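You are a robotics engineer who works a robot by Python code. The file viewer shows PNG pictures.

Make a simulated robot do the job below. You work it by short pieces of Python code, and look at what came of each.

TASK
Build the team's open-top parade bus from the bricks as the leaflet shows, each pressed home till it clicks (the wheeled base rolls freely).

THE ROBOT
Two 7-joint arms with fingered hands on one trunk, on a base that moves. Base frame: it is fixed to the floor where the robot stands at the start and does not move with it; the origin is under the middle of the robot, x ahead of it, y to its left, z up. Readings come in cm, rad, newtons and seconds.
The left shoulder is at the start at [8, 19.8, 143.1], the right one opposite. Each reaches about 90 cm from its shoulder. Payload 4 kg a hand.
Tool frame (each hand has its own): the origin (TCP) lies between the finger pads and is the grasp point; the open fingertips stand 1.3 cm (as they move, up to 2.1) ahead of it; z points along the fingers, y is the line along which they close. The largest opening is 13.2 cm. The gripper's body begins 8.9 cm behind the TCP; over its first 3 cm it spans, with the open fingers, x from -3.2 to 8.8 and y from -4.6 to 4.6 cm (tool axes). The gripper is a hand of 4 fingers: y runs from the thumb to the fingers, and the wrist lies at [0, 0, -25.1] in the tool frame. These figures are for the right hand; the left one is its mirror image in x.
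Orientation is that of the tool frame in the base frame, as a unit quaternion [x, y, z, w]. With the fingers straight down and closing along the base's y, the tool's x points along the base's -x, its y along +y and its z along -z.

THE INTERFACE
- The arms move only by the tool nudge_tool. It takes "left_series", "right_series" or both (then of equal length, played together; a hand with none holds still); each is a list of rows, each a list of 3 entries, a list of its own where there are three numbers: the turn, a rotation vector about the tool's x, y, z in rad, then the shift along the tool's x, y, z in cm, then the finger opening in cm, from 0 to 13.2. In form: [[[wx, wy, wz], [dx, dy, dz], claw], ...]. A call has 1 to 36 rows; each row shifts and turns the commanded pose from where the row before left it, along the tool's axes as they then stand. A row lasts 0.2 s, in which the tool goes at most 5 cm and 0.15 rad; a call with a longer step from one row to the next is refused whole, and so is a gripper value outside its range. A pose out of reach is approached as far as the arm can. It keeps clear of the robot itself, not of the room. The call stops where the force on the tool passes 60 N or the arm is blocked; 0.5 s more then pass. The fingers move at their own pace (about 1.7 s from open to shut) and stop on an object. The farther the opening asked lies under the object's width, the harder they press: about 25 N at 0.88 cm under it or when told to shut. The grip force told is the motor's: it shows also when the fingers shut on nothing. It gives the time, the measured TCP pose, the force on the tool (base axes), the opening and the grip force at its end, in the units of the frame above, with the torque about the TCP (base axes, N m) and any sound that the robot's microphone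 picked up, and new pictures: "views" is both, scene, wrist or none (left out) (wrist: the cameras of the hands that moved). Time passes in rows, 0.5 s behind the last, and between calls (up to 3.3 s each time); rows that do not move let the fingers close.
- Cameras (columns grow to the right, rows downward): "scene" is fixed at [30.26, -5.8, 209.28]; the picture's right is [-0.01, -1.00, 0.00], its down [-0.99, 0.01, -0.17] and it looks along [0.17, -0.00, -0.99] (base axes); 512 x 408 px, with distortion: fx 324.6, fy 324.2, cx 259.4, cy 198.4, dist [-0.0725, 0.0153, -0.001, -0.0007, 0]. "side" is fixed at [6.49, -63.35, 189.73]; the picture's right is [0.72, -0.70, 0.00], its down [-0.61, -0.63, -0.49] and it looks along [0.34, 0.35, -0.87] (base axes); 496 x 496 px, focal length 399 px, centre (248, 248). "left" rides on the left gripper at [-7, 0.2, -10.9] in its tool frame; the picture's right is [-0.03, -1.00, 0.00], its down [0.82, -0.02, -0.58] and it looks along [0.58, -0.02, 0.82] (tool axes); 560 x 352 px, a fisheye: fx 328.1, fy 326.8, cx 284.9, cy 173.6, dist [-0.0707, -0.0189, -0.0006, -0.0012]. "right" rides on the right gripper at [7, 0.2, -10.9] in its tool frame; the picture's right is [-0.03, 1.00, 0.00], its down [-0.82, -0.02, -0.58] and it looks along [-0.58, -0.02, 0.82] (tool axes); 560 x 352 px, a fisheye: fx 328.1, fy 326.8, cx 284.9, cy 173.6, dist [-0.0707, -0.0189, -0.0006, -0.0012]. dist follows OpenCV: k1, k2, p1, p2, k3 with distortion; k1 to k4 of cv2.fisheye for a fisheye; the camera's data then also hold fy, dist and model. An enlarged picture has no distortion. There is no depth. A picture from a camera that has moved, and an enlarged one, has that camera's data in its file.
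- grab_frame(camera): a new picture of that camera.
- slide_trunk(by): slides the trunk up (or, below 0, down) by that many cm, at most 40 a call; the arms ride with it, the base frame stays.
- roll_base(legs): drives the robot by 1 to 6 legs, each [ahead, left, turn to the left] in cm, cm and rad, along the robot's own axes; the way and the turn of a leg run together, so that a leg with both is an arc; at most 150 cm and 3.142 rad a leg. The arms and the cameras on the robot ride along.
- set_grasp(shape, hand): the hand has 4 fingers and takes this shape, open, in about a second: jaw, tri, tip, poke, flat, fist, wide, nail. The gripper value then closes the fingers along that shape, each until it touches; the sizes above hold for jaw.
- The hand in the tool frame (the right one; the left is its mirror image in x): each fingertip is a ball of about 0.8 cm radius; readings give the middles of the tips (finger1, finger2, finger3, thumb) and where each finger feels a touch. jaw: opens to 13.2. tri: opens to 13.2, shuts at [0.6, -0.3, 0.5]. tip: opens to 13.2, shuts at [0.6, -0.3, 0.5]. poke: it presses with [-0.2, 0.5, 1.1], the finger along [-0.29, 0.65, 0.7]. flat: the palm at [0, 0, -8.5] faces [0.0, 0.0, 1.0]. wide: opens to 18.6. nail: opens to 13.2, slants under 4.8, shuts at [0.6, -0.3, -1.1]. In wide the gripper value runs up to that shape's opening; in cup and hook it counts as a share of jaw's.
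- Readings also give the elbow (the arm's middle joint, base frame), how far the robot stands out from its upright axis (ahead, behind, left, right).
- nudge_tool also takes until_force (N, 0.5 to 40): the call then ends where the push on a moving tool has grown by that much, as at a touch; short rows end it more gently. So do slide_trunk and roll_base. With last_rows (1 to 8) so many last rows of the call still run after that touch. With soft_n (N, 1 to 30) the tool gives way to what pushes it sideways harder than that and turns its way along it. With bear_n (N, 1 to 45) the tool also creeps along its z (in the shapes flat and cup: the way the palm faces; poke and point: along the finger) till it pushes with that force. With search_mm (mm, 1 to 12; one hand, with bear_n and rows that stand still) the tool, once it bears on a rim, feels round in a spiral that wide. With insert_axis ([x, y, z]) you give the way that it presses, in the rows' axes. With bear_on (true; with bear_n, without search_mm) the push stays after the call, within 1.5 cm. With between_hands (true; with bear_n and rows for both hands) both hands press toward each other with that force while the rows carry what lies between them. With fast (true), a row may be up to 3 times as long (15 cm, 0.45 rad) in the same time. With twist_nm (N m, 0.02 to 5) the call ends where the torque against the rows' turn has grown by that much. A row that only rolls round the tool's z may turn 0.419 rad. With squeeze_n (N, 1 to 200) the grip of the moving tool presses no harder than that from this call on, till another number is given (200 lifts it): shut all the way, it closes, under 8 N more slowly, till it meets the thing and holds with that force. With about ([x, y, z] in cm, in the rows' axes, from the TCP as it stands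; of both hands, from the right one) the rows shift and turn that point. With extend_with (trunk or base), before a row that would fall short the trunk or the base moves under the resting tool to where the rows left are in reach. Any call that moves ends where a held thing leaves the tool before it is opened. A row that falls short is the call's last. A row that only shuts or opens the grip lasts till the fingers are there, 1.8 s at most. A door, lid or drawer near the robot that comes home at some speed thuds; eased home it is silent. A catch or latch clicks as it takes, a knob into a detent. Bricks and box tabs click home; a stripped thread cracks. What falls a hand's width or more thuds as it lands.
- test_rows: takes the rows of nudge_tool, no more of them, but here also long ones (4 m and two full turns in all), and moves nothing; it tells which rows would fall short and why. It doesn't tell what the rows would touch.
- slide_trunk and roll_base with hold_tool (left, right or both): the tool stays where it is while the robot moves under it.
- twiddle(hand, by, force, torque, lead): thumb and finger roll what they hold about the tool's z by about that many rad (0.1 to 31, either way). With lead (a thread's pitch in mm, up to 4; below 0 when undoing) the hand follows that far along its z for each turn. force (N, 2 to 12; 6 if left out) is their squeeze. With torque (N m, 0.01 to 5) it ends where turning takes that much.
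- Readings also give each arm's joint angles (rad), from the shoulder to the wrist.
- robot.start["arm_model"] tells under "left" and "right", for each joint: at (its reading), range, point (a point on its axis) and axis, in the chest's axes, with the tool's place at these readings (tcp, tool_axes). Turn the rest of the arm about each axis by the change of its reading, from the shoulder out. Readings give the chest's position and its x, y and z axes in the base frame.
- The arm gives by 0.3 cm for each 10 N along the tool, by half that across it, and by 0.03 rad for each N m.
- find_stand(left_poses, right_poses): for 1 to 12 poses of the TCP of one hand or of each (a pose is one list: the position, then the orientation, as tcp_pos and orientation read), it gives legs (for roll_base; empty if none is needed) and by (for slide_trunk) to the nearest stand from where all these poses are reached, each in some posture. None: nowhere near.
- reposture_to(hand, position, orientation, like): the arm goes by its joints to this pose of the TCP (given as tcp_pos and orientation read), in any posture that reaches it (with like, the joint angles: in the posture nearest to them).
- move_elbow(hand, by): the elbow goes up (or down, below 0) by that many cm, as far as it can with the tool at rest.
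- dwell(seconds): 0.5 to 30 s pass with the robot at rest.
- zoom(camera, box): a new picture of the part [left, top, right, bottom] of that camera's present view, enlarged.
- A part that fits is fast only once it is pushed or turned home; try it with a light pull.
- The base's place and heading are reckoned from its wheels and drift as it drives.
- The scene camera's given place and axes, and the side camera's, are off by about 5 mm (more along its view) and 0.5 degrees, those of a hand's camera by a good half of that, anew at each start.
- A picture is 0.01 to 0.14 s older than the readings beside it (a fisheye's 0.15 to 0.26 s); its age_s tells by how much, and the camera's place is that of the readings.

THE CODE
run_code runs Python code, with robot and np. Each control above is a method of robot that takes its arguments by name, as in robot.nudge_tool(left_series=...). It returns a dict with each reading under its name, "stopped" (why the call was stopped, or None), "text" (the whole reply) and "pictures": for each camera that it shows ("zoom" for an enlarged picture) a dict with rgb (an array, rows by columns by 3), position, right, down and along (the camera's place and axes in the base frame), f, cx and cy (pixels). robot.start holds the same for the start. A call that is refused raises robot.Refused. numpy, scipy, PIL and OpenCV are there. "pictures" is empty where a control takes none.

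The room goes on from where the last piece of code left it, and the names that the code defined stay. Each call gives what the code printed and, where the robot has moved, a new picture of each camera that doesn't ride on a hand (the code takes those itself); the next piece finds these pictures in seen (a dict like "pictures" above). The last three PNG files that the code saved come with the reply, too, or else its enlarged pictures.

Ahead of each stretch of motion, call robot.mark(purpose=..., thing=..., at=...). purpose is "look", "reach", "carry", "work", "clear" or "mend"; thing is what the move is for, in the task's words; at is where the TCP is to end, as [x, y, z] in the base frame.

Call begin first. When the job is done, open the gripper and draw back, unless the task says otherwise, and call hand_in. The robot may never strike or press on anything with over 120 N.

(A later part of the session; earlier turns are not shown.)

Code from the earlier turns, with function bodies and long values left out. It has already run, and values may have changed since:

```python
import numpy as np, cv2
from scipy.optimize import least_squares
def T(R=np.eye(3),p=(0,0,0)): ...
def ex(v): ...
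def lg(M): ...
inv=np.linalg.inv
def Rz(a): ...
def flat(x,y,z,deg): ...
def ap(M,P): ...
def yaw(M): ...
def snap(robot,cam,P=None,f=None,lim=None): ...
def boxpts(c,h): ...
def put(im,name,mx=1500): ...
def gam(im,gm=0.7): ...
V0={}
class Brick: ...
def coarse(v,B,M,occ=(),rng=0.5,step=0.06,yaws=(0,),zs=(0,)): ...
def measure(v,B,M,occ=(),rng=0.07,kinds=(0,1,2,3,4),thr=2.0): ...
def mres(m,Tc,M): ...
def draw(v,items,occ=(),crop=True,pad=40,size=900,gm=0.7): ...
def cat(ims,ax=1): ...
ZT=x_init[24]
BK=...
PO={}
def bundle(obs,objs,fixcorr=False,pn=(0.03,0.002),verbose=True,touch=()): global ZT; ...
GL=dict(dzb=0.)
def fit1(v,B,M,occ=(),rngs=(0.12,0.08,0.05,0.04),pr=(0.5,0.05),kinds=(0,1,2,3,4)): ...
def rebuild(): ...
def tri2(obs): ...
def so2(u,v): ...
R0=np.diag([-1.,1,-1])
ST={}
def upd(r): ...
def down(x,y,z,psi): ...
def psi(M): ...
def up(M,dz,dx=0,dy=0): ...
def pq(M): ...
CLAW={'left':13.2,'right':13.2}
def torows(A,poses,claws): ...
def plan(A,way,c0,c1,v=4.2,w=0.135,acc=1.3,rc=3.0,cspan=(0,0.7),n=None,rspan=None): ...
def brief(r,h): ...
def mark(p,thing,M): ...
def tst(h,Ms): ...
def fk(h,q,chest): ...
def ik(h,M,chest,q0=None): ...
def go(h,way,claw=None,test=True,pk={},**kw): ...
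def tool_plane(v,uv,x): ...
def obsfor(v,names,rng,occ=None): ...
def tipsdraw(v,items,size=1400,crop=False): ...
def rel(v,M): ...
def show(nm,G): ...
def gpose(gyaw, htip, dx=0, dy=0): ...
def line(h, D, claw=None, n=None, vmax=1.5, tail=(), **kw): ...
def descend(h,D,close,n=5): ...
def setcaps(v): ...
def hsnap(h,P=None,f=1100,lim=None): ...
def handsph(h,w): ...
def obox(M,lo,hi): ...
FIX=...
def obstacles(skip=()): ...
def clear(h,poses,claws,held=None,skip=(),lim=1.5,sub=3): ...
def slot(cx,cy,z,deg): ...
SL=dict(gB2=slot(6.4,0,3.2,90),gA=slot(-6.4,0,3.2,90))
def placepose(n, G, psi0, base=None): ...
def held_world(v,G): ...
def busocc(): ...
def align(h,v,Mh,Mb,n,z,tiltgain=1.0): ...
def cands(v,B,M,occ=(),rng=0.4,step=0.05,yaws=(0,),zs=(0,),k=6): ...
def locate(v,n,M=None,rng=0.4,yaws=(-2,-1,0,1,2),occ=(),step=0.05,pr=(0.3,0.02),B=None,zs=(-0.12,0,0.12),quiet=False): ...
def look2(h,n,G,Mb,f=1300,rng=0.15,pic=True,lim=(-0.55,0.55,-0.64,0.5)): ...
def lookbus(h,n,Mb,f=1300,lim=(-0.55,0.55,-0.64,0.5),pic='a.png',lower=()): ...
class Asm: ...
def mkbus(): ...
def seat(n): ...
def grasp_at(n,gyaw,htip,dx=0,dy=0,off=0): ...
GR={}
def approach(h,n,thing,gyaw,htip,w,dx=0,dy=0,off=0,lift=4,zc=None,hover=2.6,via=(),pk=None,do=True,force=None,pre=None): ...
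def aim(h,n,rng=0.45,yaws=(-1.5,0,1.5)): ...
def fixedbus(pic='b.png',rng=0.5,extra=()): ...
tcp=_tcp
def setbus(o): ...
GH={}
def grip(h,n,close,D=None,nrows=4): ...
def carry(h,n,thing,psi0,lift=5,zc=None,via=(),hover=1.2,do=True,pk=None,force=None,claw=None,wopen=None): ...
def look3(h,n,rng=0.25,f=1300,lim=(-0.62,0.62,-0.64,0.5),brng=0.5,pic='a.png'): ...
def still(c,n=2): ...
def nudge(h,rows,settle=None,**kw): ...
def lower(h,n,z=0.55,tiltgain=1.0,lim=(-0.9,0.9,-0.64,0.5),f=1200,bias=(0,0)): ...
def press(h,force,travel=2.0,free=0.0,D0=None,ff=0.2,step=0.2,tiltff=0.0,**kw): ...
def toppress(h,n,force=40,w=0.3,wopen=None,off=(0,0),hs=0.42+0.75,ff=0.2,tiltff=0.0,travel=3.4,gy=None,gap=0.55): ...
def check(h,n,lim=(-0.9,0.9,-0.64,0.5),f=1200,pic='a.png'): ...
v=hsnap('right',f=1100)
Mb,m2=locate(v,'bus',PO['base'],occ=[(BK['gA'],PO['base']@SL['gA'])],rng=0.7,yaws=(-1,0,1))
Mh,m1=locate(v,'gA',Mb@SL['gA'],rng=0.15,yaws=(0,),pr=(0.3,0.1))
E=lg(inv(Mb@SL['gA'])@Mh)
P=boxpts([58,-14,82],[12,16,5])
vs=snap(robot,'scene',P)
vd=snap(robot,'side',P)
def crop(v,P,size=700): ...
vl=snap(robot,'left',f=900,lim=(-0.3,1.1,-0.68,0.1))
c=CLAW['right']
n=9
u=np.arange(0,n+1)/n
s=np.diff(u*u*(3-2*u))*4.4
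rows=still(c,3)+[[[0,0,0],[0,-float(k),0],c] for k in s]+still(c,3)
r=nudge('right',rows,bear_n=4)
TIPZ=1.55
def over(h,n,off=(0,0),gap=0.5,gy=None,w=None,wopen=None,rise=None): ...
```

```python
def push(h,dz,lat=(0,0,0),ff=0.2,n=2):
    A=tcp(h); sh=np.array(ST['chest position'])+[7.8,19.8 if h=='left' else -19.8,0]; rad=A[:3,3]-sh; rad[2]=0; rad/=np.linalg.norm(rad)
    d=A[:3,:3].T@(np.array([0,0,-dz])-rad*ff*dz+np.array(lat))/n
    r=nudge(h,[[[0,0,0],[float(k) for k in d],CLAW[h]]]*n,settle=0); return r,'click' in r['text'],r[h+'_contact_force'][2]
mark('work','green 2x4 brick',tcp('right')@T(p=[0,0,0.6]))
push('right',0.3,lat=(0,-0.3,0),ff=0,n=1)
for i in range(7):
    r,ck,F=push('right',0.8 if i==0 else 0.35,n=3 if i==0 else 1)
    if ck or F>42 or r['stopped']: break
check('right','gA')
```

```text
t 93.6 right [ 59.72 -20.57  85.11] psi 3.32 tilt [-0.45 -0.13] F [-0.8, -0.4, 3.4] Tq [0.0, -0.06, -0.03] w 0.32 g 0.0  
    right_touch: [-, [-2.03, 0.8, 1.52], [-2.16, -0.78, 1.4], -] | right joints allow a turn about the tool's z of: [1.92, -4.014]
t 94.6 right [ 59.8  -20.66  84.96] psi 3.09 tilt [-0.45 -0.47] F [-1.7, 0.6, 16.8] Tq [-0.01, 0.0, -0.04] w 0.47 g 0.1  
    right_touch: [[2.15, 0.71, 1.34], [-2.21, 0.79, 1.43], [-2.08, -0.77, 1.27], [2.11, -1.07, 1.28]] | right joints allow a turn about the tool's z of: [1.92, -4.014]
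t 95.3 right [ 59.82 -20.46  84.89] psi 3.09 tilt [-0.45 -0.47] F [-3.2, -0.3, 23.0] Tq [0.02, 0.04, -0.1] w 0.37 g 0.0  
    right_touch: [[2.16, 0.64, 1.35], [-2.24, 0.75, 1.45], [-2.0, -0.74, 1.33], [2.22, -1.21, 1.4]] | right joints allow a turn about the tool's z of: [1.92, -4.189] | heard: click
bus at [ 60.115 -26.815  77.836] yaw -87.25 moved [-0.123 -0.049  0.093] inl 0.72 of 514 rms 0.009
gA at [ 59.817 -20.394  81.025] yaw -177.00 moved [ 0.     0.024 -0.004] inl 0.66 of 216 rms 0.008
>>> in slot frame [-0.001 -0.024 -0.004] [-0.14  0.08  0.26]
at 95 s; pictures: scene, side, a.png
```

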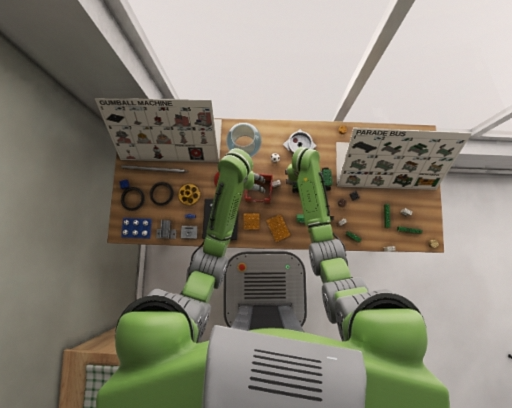

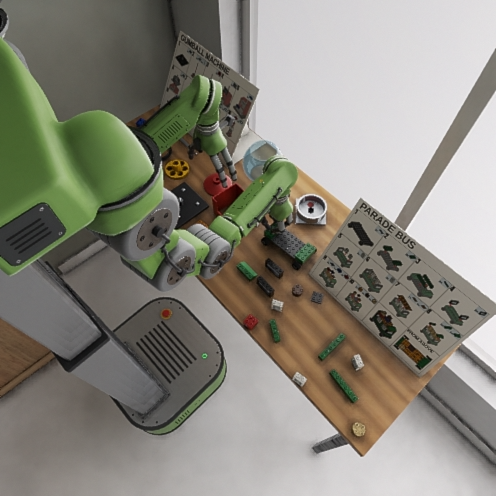

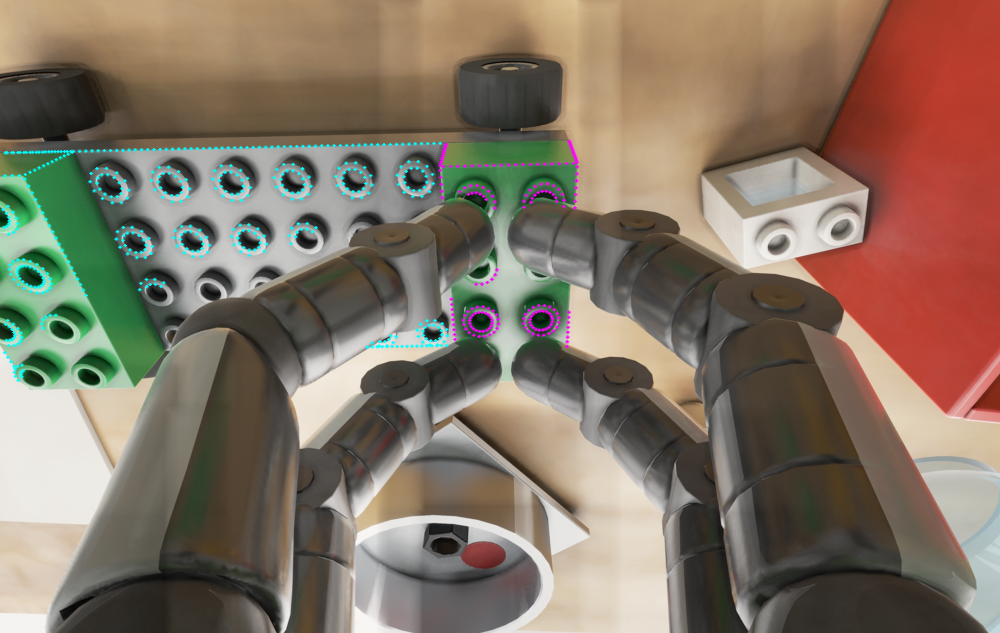

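```python
seat('gA'); Mb=GL['look'][2]; PO['base']=flat(Mb[0,3],Mb[1,3],ZT,yaw(Mb))
PO['w1']=flat(58.4,-12.5,ZT,-77); M,m=locate(GL['look'][0],'w1',rng=0.8,yaws=np.arange(-9,10,3),step=0.06); M=PO['base']@inv(Mb)@M; PO['w1']=flat(M[0,3],M[1,3],ZT,yaw(M))
FIX['housing']=obox(flat(60.7,-10.75,ZT,-6),[-10.3,0,0],[0,10.3,9.3])
_hs=handsph
def handsph(h,w):
    S=_hs(h,w); S[[0,11,22,33],2]=0.72; return S
def cmdpose(h):
    A=tcp(h); F=ST[h+'_contact_force'][2]
    if F<2: return A
    sh=np.array(ST['chest position'])+[7.8,19.8 if h=='left' else -19.8,0]; rad=A[:3,3]-sh; rad[2]=0; rad/=np.linalg.norm(rad)
    return T(p=np.array([0,0,-0.047*F])-rad*0.012*F)@A
def approach(h,n,thing,gyaw,htip,w,dx=0,dy=0,off=0,lift=4,zc=None,hover=2.6,via=(),pk=None,do=True,force=None,pre=None):
    GL['thing']=thing
    GR[n]=gpose(gyaw,htip,dx,dy)@T(p=[off,0,0]); Mg=PO[n]@GR[n]; A=cmdpose(h); hov=up(Mg,hover); A1=up(tcp(h),lift); 
    zc=zc or max(A1[2,3],hov[2,3]+2)
    way=[A1]+list(via)+[[hov[0,3],hov[1,3],max(zc,hov[2,3]+1.5)],hov]
    pk=dict(dict(cspan=(0.3,0.75)),**(pk or {})); plan.force=force
    ps,cl=plan(A,way,pre or CLAW[h],w,**pk); k=next(i for i,p in enumerate(ps) if p[2,3]>tcp(h)[2,3]+0.5)
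    print('rows',len(ps),'psi',round(psi(Mg)),'way',clear(h,ps[k:],cl[k:],lim=1.0)); print('at grasp',clear(h,[hov,Mg],[w,w],skip=(n,),lim=1.0))
    rows=torows(A,ps,cl)
    if pre: rows=[[[0,0,0],[0,0,0],pre]]+rows
    t=robot.test_rows(**{h+'_series':rows})['text']
    if not t.startswith('every row'): print(t); return
    if not do: return
    mark('reach',thing,Mg); r=nudge(h,rows); assert not r['stopped']
    return aim(h,n)
def tablecheck(names,cam='scene'):
    P=np.vstack([boxpts(PO[n][:3,3]+[0,0,2],[6,6,2]) for n in names]); v=snap(robot,cam,P)
    for n in names: locate(v,n,rng=0.24,yaws=(0,),zs=(0,),pr=(0.1,0.005),step=0.06)
    put(draw(v,[(BK[n],PO[n]) for n in names],crop=False,size=900),'b.png')
tablecheck(['lA','lB','w3','w4'])
approach('right','lA','green 1x6 brick',0,1.8,2.8,lift=3.5,zc=87.5,via=[[52,-33,88.5]],do=False)
```

```text
w1 at [ 58.593 -12.427  77.804] yaw -72.87 moved [0.193 0.073 0.061] inl 0.75 of 218 rms 0.006
lA at [ 46.482 -58.215  77.717] yaw -9.25 moved [ 0.307  0.192 -0.027] inl 0.29 of 481 rms 0.032
lB at [ 39.007 -66.604  77.724] yaw -99.04 moved [-0.007 -0.025 -0.02 ] inl 0.75 of 482 rms 0.020
w3 at [ 46.304 -65.315  77.753] yaw -116.98 moved [ 0.006 -0.013  0.009] inl 0.74 of 237 rms 0.015
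w4 at [ 31.603 -57.292  77.731] yaw -81.39 moved [-0.054 -0.011 -0.013] inl 0.66 of 242 rms 0.022
rows 15 psi -9 way {}
at grasp {'w3^': (-0.02, 1, 5), 'w3': (0.02, 1, 4)}
at 95 s; pictures: scene, side, b.png
```

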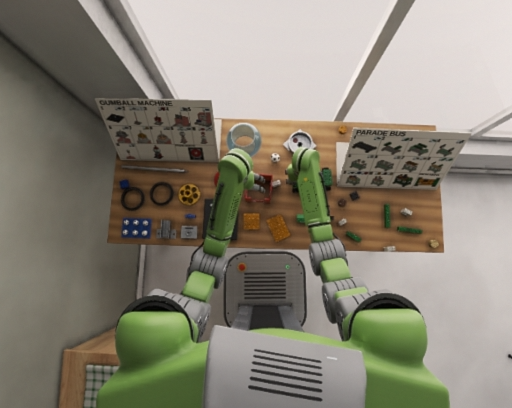

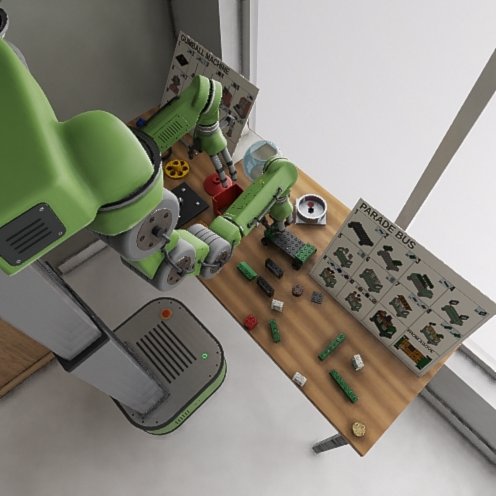

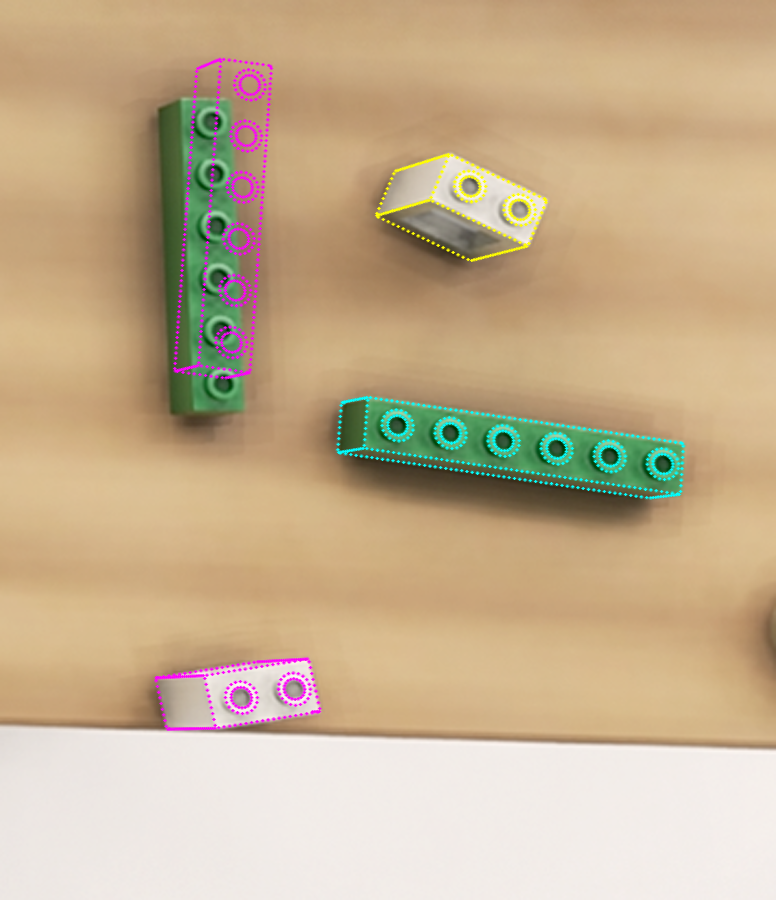

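```python
def relocate(n,guess,rng=0.5,yaws=np.arange(-6,6.1,1.5)):
    P=boxpts(guess[:3,3]+[0,0,2],[8,8,2]); ms=[]; ims=[]
    for c in('scene','side'):
        v=snap(robot,c,P); M,m=locate(v,n,guess,rng=rng,yaws=yaws,zs=(0,),pr=(0.1,0.01),step=0.07)
        if m is not None and m['n']/m['tot']>0.55: ms.append((v,m)); guess=flat(M[0,3],M[1,3],ZT,yaw(M)); rng=0.21; yaws=(0,)
    x=least_squares(lambda x:np.concatenate([mres(m,v.pose(),flat(x[0],x[1],ZT,x[2])) for v,m in ms]),[guess[0,3],guess[1,3],yaw(guess)]).x
    PO[n]=flat(x[0],x[1],ZT,x[2]); print(n,x); put(cat([draw(v,[(BK[n],PO[n])],size=450) for v,m in ms]),'b.png')
relocate('lA',flat(45.0,-57.5,ZT,-2))
approach('right','lA','green 1x6 brick',0,1.8,2.8,lift=3.5,zc=87.5,via=[[52,-33,88.5]])
```

```text
lA at [ 44.974 -57.614  77.788] yaw -2.13 moved [-0.026 -0.114  0.044] inl 0.81 of 482 rms 0.015
lA at [ 44.985 -57.539  77.758] yaw -2.04 moved [0.011 0.075 0.014] inl 0.73 of 487 rms 0.014
lA [ 44.978 -57.604  -2.056]
rows 15 psi -2 way {}
at grasp {'w3': (0.44, 1, 5), 'w3^': (0.59, 1, 5)}
t 99.4 right [ 44.93 -57.82  82.92] psi -2.18 tilt [0.24 0.57] F [-0.1, 0.0, 0.1] Tq [-0.01, 0.01, -0.02] w 2.62 g 0.0  
    left_mean force: [0.03, -0.3, -0.05] | right_mean force: [-0.1, 0.34, 0.14] | right joints allow a turn about the tool's z of: [2.793, -3.142]
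lA at [ 44.927 -57.587  77.833] yaw -1.89 moved [-0.051  0.017  0.09 ] inl 0.79 of 417 rms 0.007
brick [-0.045  0.388  5.133] yaw 0.28 tilt [ 0.18 -0.64]
to go [-0.019  0.381  2.834 -0.003 -0.011 -0.005]
at 99 s; pictures: scene, side, b.png, a.png
```

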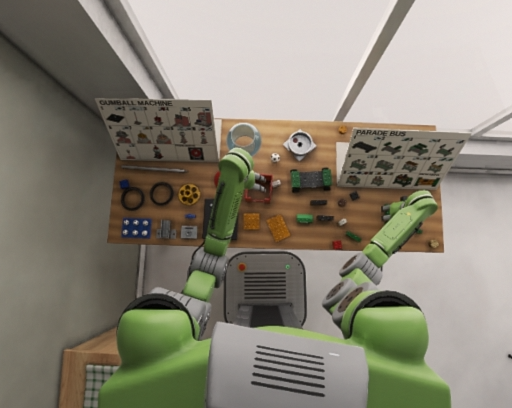

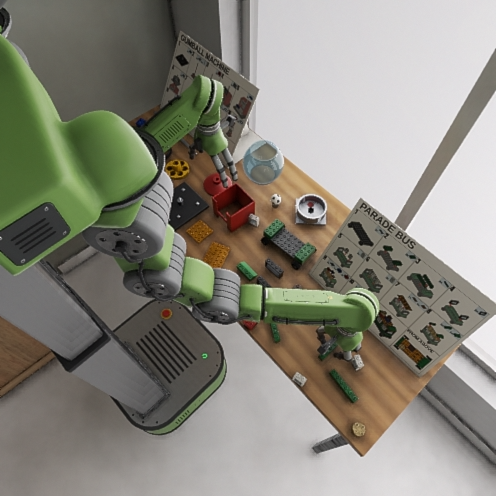

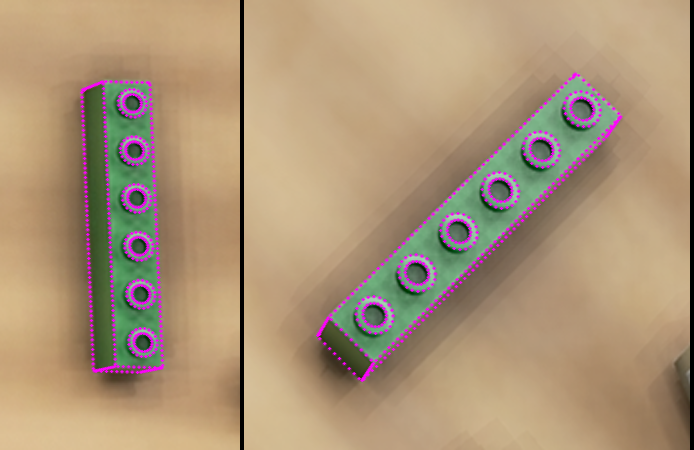

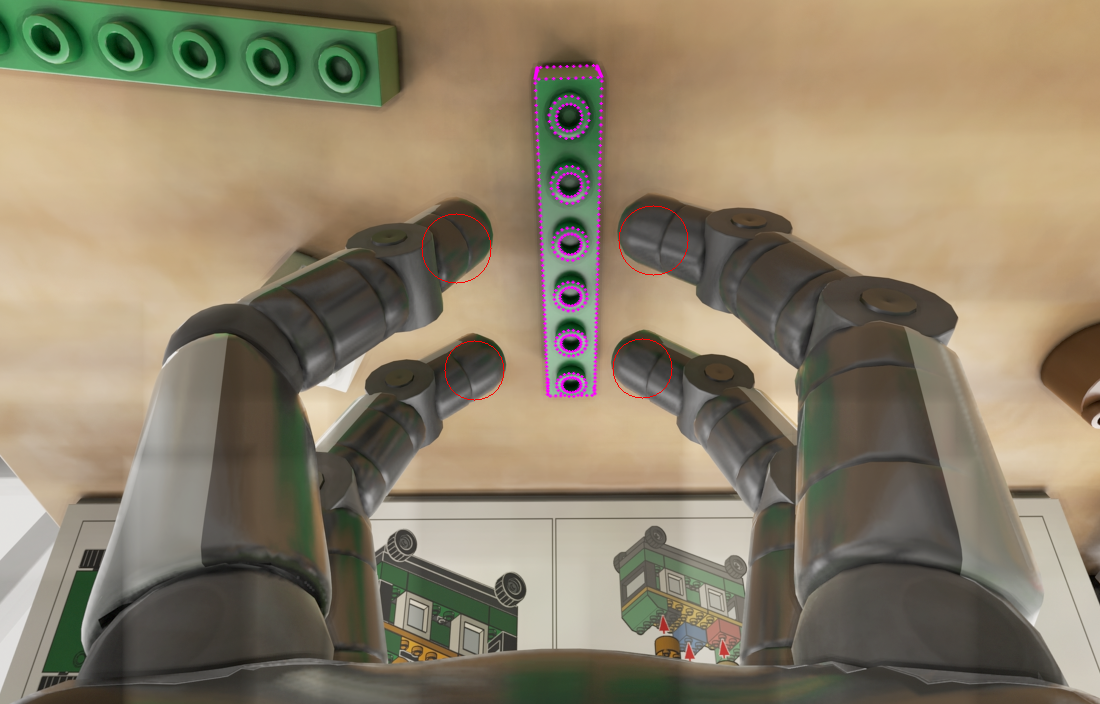

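```python
o=fixedbus(); setbus(o)
v=grip('right','lA',0.4)
assert 2.1<GH['lA'][2,3]<2.55
SL['lA']=slot(0,2.4,3.2,0); SL['lB']=slot(0,-2.4,3.2,0)
GL['w']=1.5
carry('right','lA','green 1x6 brick',-87,lift=6,zc=88.5,via=[[53,-33,88.5]],hover=3.0,do=False)
```

```text
bus at [ 60.216 -26.618  77.881] yaw -87.22 moved [0.101 0.197 0.137] inl 0.83 of 1797 rms 0.018
bus at [ 60.188 -26.693  77.865] yaw -87.24 moved [0.072 0.121 0.121] inl 0.78 of 1787 rms 0.017
bus [ 60.253 -26.646 -87.22   -0.011]
t 102.1 right [ 44.95 -57.28  80.  ] psi -1.83 tilt [ 0.11 -0.12] F [0.2, 0.9, -0.1] Tq [0.0, 0.02, 0.0] w 1.2 g 23.2  
    left_mean force: [-0.04, 0.16, -0.04] | right_mean force: [0.06, 0.08, 0.15] | right_touch: [[1.75, 0.81, 0.48], [-1.8, 0.77, 0.47], [-1.83, -0.82, 0.51], [1.84, -0.79, 0.39]] | right joints allow a turn about the tool's z of: [2.793, -3.316]
[[1.81, 1.36, 0.5], [-1.83, 1.2, 0.49], [-1.81, -1.3, 0.52], [1.83, -1.15, 0.38]]
lA at [ 44.864 -57.459  77.96 ] yaw -2.20 moved [0.025 0.022 0.16 ] inl 0.77 of 373 rms 0.008
held [-0.024  0.022  2.14 ] yaw -0.27 tilt [0.31 0.02]
rows 16 psi -87 way {'bus:gB2^': (0.75, 14, 80), 'bus:gA^': (0.75, 14, 56)}
at seat {'bus:base^': (0.21, 1, 22), 'bus:base': (0.63, 1, 22)}
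at 102 s; pictures: scene, side, b.png, a.png
```

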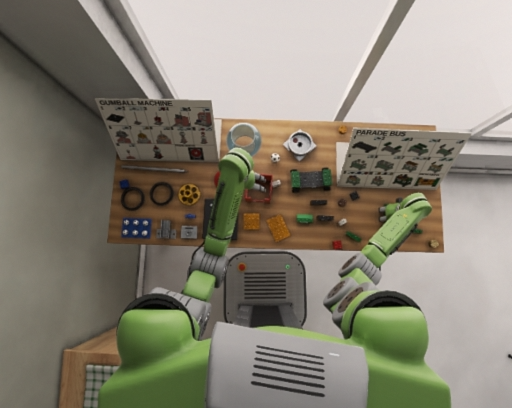

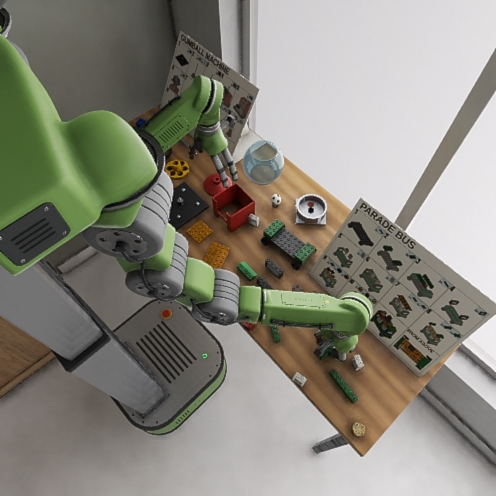

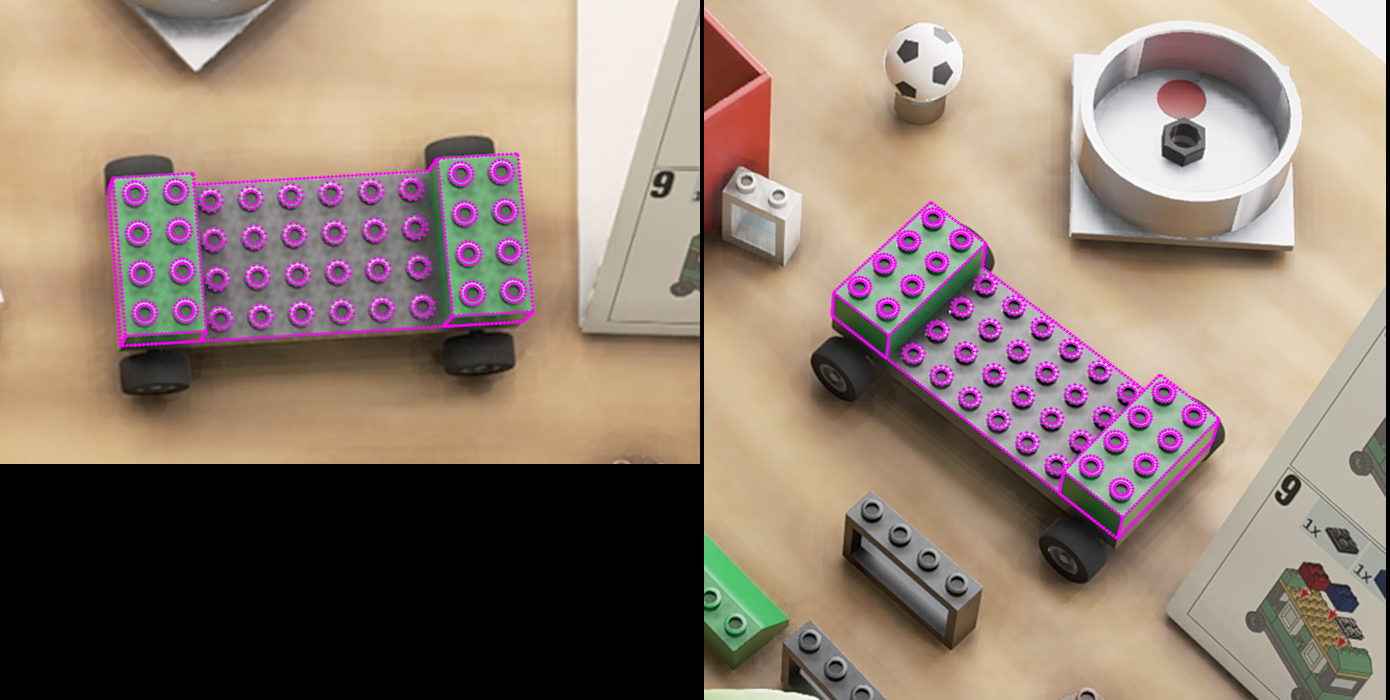

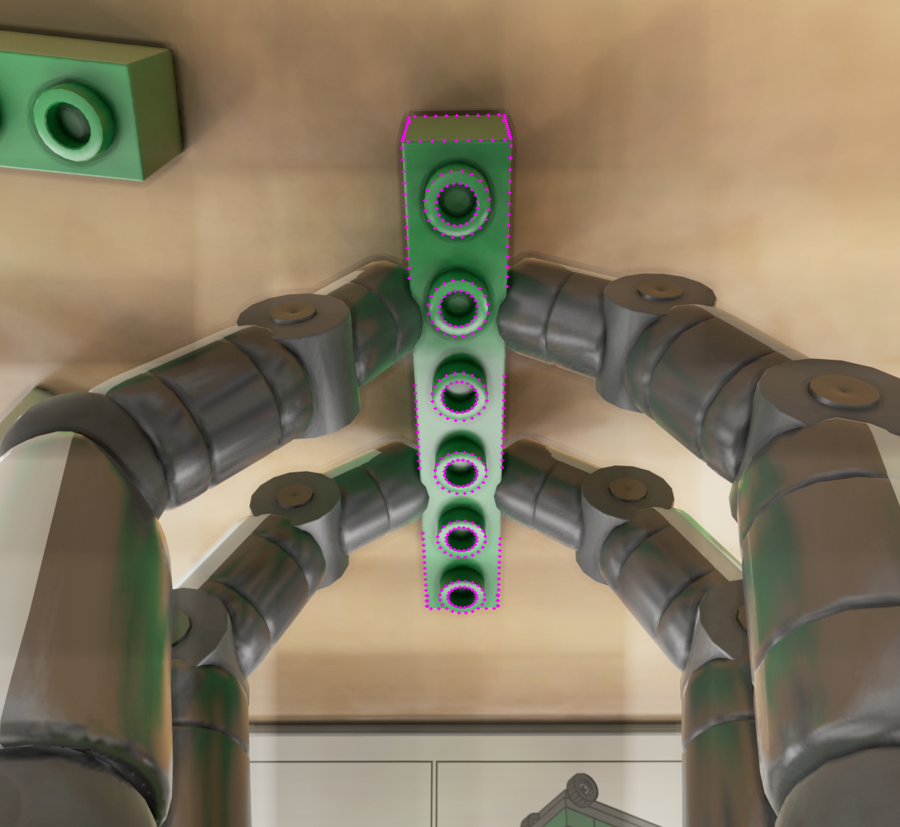

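```python
carry('right','lA','green 1x6 brick',-87,lift=6,zc=88.5,via=[[53,-33,88.5]],hover=2.9);
```

```text
rows 16 psi -87 way {'bus:gB2^': (0.66, 14, 80), 'bus:gA^': (0.66, 14, 56), 'bus:gB2': (0.98, 14, 80), 'bus:gA': (0.98, 14, 56)}
at seat {'bus:base^': (0.21, 1, 22), 'bus:base': (0.63, 1, 22)}
t 106.2 right [ 62.69 -26.67  86.07] psi -86.92 tilt [ 0.25 -0.07] F [-0.5, 0.0, -1.2] Tq [0.02, -0.01, 0.0] w 1.21 g 23.1  
    left_mean force: [0.05, -0.14, 0.1] | right_mean force: [0.16, 0.28, -0.25] | right_touch: [[1.79, 0.75, 0.39], [-1.84, 0.78, 0.57], [-1.79, -0.81, 0.45], [1.81, -0.82, 0.48]] | right joints allow a turn about the tool's z of: [0.524, -5.585]
[[1.81, 1.36, 0.5], [-1.83, 1.2, 0.49], [-1.81, -1.3, 0.52], [1.83, -1.15, 0.38]]
lA at [ 62.486 -26.738  84.041] yaw -87.30 moved [-0.025 -0.042 -0.029] inl 0.73 of 374 rms 0.009
bus at [ 60.1   -26.574  77.852] yaw -87.03 moved [-0.152  0.073  0.109] inl 0.80 of 603 rms 0.007
held [-0.064 -0.004  2.17 ] yaw -0.49 tilt [-0.48 -0.28]
>>> in slot frame [ 0.291 -0.049  2.997] [-0.59 -0.33 -0.27]  bus tilt [-0.22 -0.03]
at 106 s; pictures: scene, side, a.png
```

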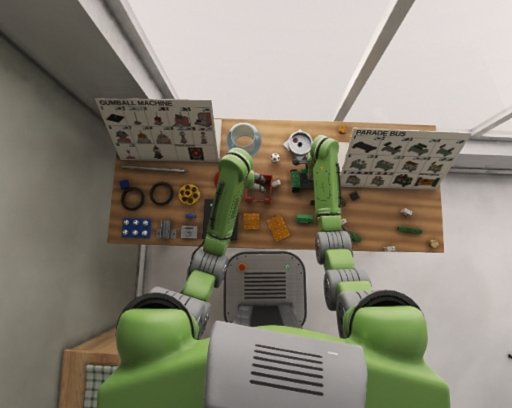

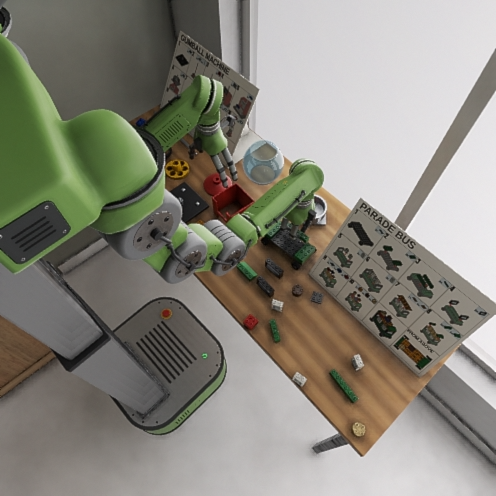

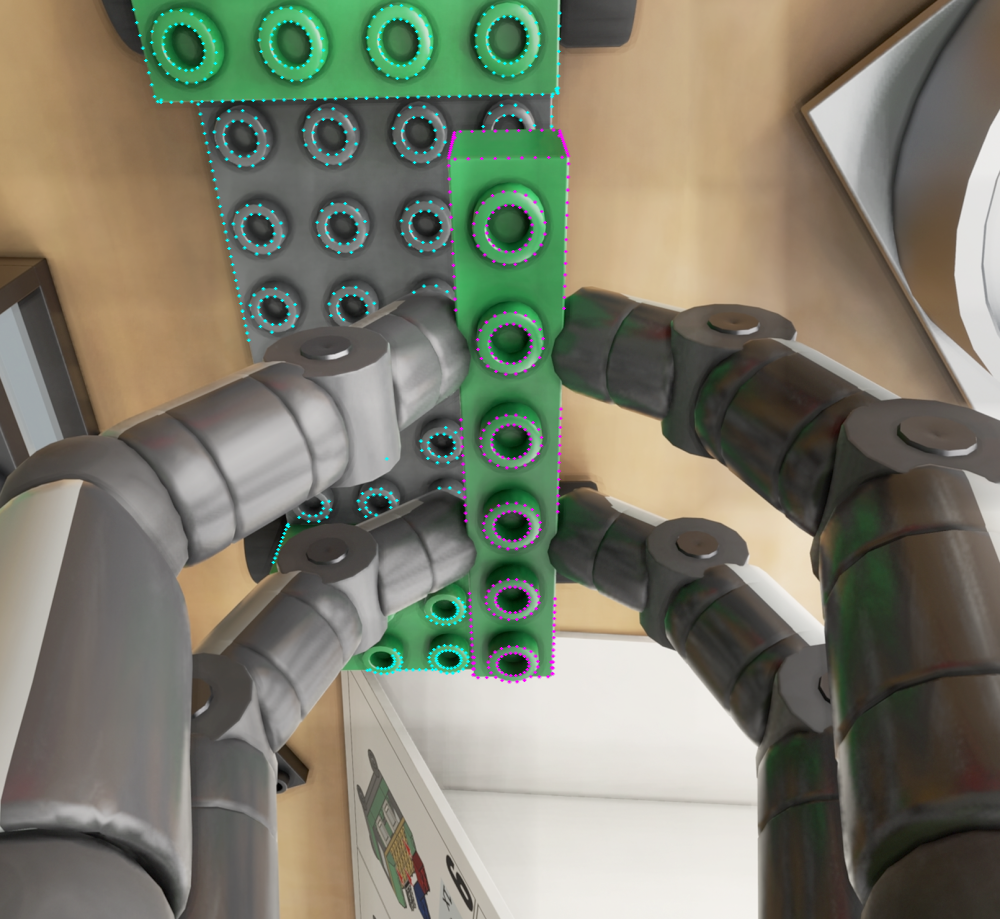

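```python
def lower(h,n,z=0.55,tiltgain=1.0,gain=1.0,lim=(-0.62,0.62,-0.66,0.5),f=1300,bias=(0,0)):
    v,Mh,Mb=GL['look']; G=rel(v,Mh); Tg=rel(v,Mb@SL[n]@T(p=[bias[0],bias[1],z])); e=lg(inv(G)@Tg); e[3:5]*=tiltgain; e[[0,1,5]]*=gain
    D=G@ex(e)@inv(G); print('move',lg(D)); r=line(h,D,n=3 if abs(D[2,3])>0.3 else 1)
    return look3(h,n,rng=0.1,lim=lim,f=f)
lower('right','lA',z=2.15,tiltgain=0.6);
```

```text
move [ 0.284  0.038  0.847 -0.006  0.003 -0.005]
t 107.3 right [ 62.6  -26.33  85.33] psi -86.92 tilt [ 0.25 -0.07] F [-0.1, -0.4, -0.4] Tq [0.03, 0.05, -0.01] w 1.21 g 23.0  
    left_mean force: [0.12, 0.17, 0.08] | right_mean force: [0.3, 0.16, -0.56] | right_touch: [[1.78, 0.83, 0.39], [-1.84, 0.83, 0.56], [-1.78, -0.81, 0.42], [1.74, -0.77, 0.42]] | right joints allow a turn about the tool's z of: [0.524, -5.585]
lA at [ 62.5   -26.404  83.082] yaw -87.35 moved [-0.     0.004  0.007] inl 0.73 of 374 rms 0.008
bus at [ 60.186 -26.499  77.791] yaw -87.10 moved [-0.067  0.148  0.047] inl 0.77 of 658 rms 0.008
held [-0.06  -0.004  2.163] yaw -0.51 tilt [-0.5  -0.24]
>>> in slot frame [ 0.023 -0.099  2.098] [-0.63 -0.29 -0.26]  bus tilt [-0.17  0.  ]
at 107 s; pictures: scene, side, a.png
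```

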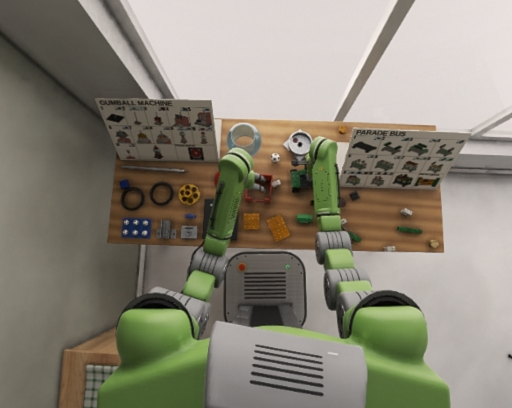

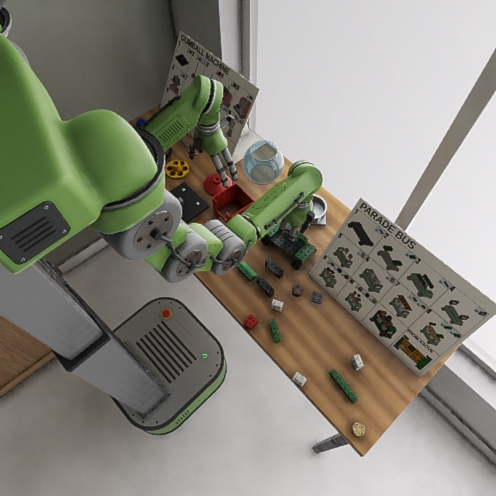

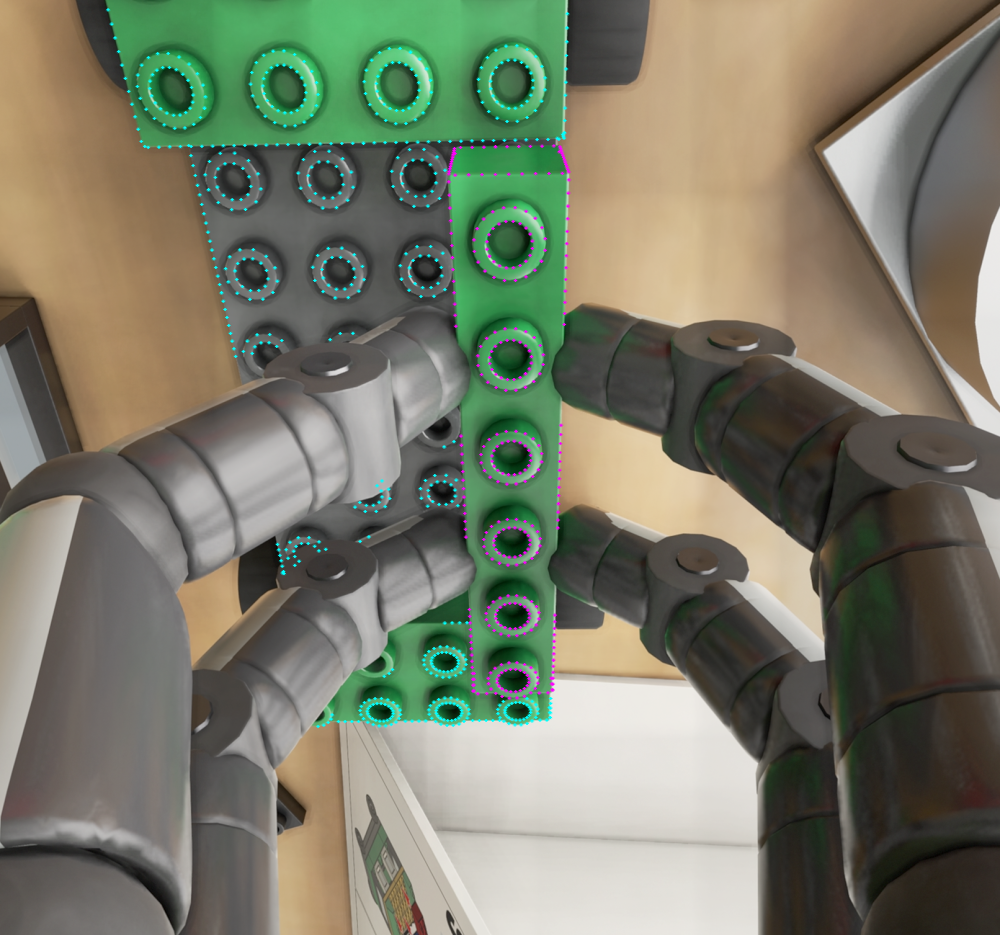

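```python
def sink(h,n,z,force=4,steps=None,tiltgain=0.5,xgain=0.5,lookkw={}):
    v,Mh,Mb=GL['look']; G=rel(v,Mh); Tg=rel(v,Mb@SL[n]@T(p=[0,0,z])); e=lg(inv(G)@Tg); e[3:5]*=tiltgain; e[0]*=xgain
    k=steps or max(2,int(abs(e[2])/0.25)); ps=[]
    for u in np.arange(1,k+1)/k:
        b=np.clip((u-0.2)/0.6,0,1); ps.append(G@ex(np.r_[e[0]*min(1,u*3),e[1]*b,e[2]*u,e[3:]*b])@inv(G))
    r=nudge(h,torows(np.eye(4),ps,[CLAW[h]]*k),settle=2,until_force=force)
    return look3(h,n,rng=0.1,**lookkw)
sink('right','lA',0.56);
```

```text
t 109.4 right [ 62.69 -26.25  83.71] psi -86.27 tilt [-0.18  0.48] F [-0.5, -0.5, 0.2] Tq [-0.01, 0.03, 0.01] w 1.21 g 22.7  
    left_mean force: [-0.07, -0.06, 0.09] | right_mean force: [0.09, 0.4, -0.16] | right_touch: [[1.84, 0.77, 0.4], [-1.8, 0.79, 0.5], [-1.77, -0.79, 0.51], [1.81, -0.8, 0.45]] | right joints allow a turn about the tool's z of: [0.524, -5.585]
lA at [ 62.637 -26.273  81.462] yaw -86.80 moved [-0.016 -0.014 -0.015] inl 0.74 of 373 rms 0.008
bus at [ 60.223 -26.401  77.682] yaw -87.10 moved [-0.029  0.246 -0.062] inl 0.73 of 745 rms 0.009
held [-0.073 -0.021  2.178] yaw -0.45 tilt [-0.9  -0.39]
>>> in slot frame [-0.007  0.008  0.586] [-0.67  0.06  0.3 ]  bus tilt [-0.14  0.02]
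at 109 s; pictures: scene, side, a.png
```

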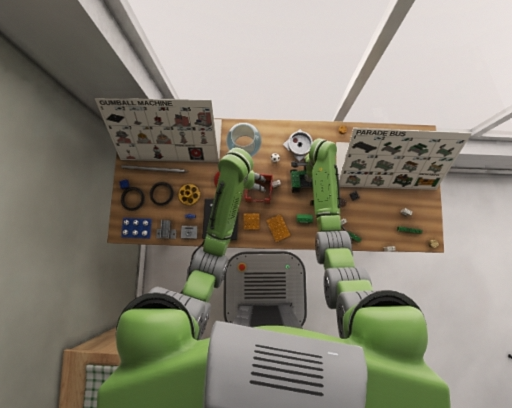

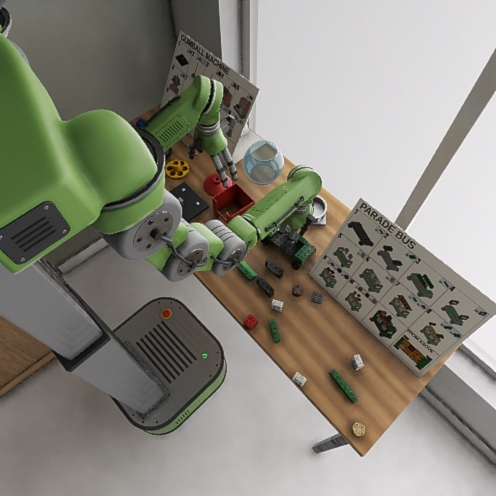

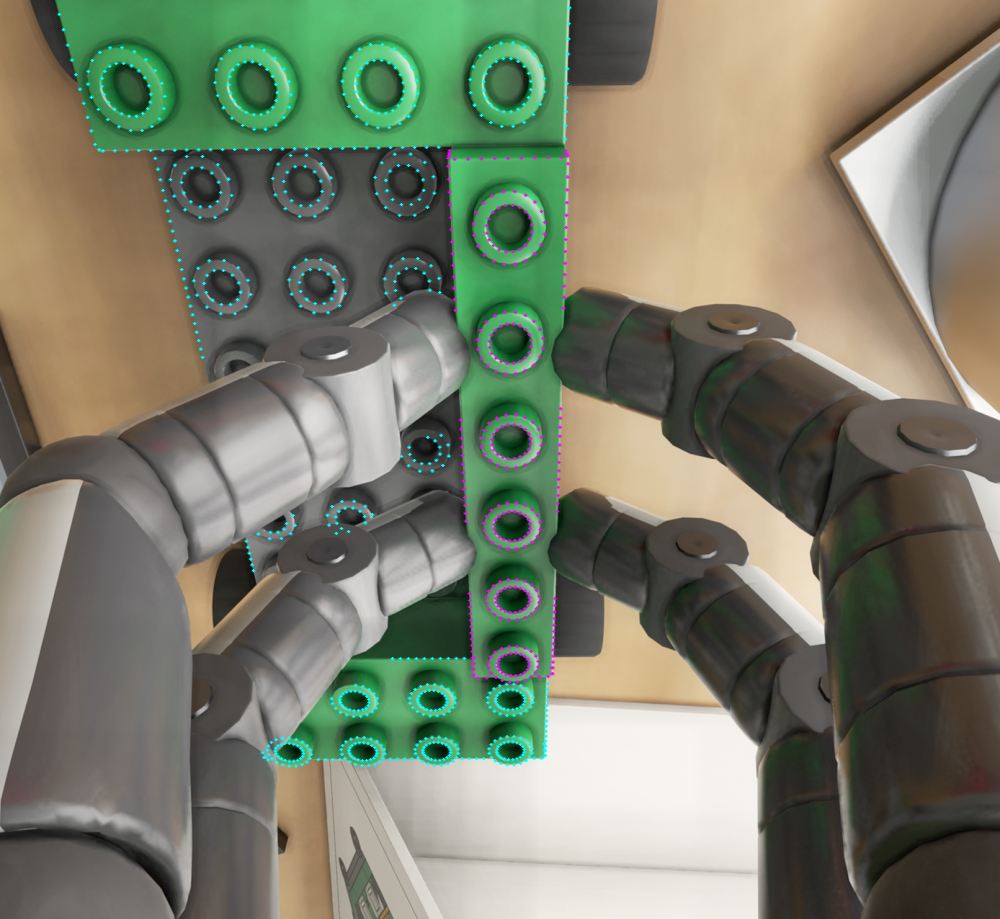

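```python
def home(h,n,force=22,ff=0.25,tiltff=0.0,travel=None,lookkw={},**kw):
    z=GL['E'][2]; mark('work',GL['thing'],up(tcp(h),-z))
    r=press(h,force,travel=travel or z+force*0.055+0.5,free=max(0,z-0.25),ff=ff,tiltff=tiltff,**kw)
    look3(h,n,rng=0.3,**lookkw); print('CLICK' if GL['click'] else 'no click')
home('right','lA',22)
```

```text
t 111.9 right [ 62.72 -26.28  83.1 ] psi -86.43 tilt [-0.9   0.38] F [-0.5, -0.7, 3.1] Tq [-0.05, -0.03, -0.03] w 1.44 g 24.9 STOP stopped in row 10 (right hand): the force on the tool changed by as much as was asked; the commanded pose now lies on the row's line, as far along as the tool got
    right_touch: [[1.8, 0.86, 0.31], [-1.82, 0.73, 0.36], [-1.72, -0.73, 0.4], [1.93, -0.74, 0.38]] | right joints allow a turn about the tool's z of: [0.349, -5.585] | stopped in row 10 (right hand): the force on the tool changed by as much as was asked; the commanded pose now lies on the row's line, as far along as the tool got
[[1.81, 1.36, 0.5], [-1.82, 1.27, 0.42], [-1.83, -1.19, 0.29], [1.88, -1.21, 0.3]]
lA at [ 62.54  -26.326  80.91 ] yaw -86.81 moved [-0.027  0.005  0.136] inl 0.68 of 407 rms 0.008
bus at [ 60.167 -26.441  77.681] yaw -86.83 moved [-0.086  0.205 -0.063] inl 0.70 of 779 rms 0.009
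held [-0.065 -0.046  2.042] yaw -0.34 tilt [-4.28 -0.63]
>>> in slot frame [ 0.016 -0.027  0.03 ] [-3.56 -0.18  0.02]  bus tilt [-0.04  0.01]
no click
at 112 s; pictures: scene, side, a.png
```

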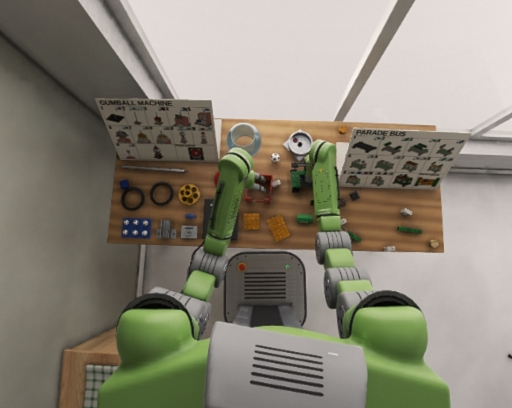

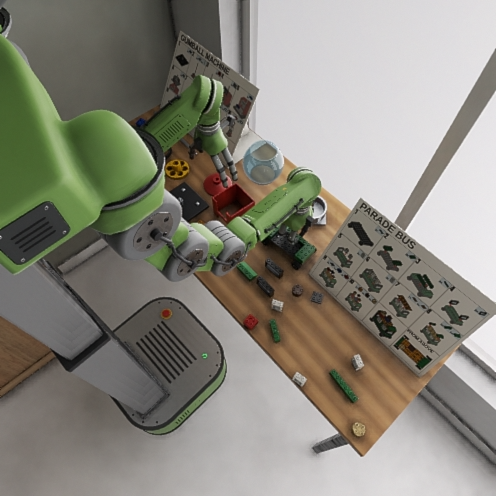

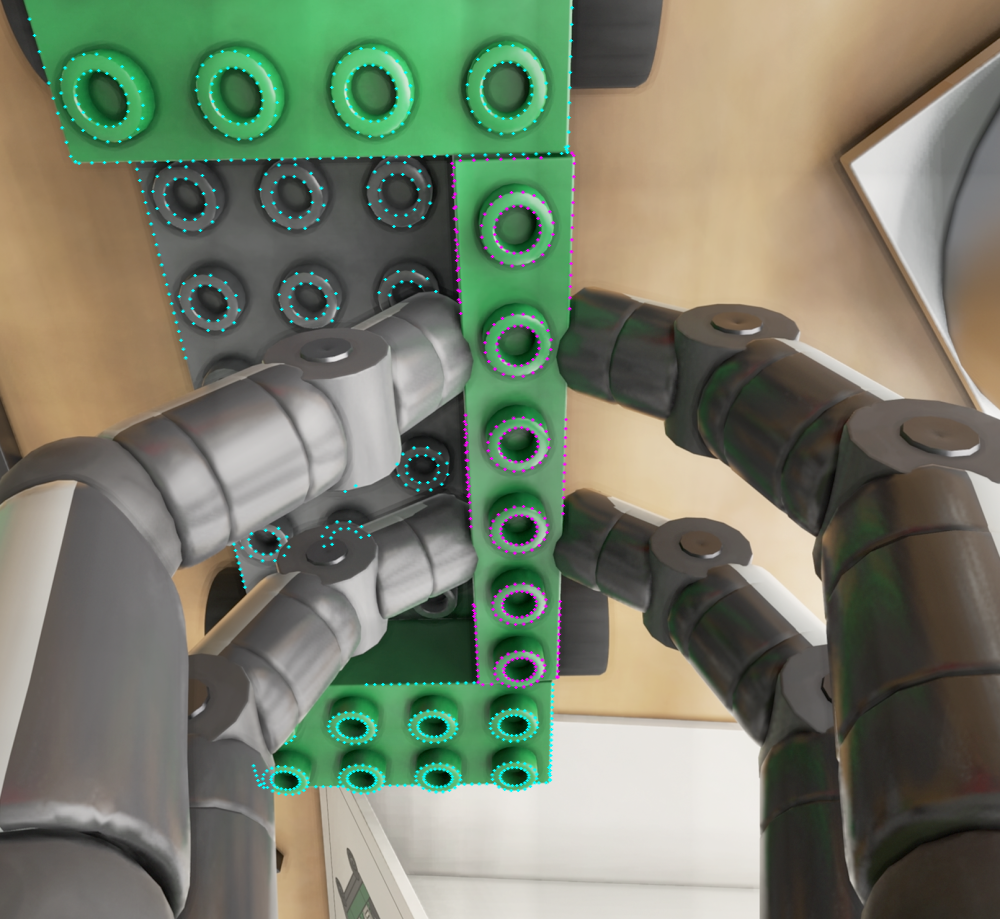

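```python
def straighten(h,n,dz=0.7,k=1.0,extra=2.0,nrows=4,ff=0.3):
    """press on while turning the hand about the brick's foot, against the lean; extra: more sideways shift, for the give of arm and fingers"""
    v,Mh,Mb=GL['look']; G=rel(v,Mh); e=lg(inv(Mh)@Mb@SL[n]); e[:3]=0; e[5]=0
    D=G@ex(e*k)@inv(G); A=tcp(h); sh=np.array(ST['chest position'])+[7.8,19.8 if h=='left' else -19.8,0]; rad=A[:3,3]-sh; rad[2]=0; rad/=np.linalg.norm(rad)
    d=lg(D); d[:2]*=1+extra; d[:3]+=A[:3,:3].T@(np.array([0,0,-dz])-rad*ff*dz); print('move',d)
    r=nudge(h,torows(np.eye(4),[ex(d*u) for u in np.arange(1,nrows+1)/nrows],[CLAW[h]]*nrows),settle=1); GL['click']='click' in r['text']; print(r[h+'_fingertips'])
    return r
straighten('right','lA',dz=0.7,k=0.6,extra=1.5)
look3('right','lA',rng=0.2);
```

```text
move [-0.006 -0.412  0.696 -0.037  0.002 -0.   ]
t 113.0 right [ 62.56 -26.4   83.02] psi -86.51 tilt [-3.25  0.23] F [3.0, 0.5, 11.6] Tq [0.01, -0.04, -0.02] w 1.44 g 24.9  
    right_touch: [[1.86, 0.9, 0.41], [-1.83, 0.88, 0.43], [-1.72, -0.72, 0.42], [1.83, -0.7, 0.38]] | right joints allow a turn about the tool's z of: [0.349, -5.585] | heard: click
[[1.81, 1.36, 0.5], [-1.82, 1.27, 0.42], [-1.83, -1.19, 0.29], [1.83, -1.08, 0.31]]
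lA at [ 62.557 -26.336  80.973] yaw -86.84 moved [0.031 0.008 0.026] inl 0.66 of 408 rms 0.009
bus at [ 60.187 -26.447  77.754] yaw -86.86 moved [-0.065  0.2    0.01 ] inl 0.71 of 789 rms 0.009
held [-0.059 -0.013  2.018] yaw -0.39 tilt [-4.25 -0.34]
>>> in slot frame [ 0.018 -0.017  0.011] [-1.15 -0.15  0.01]  bus tilt [0.19 0.04]
at 113 s; pictures: scene, side, a.png
```

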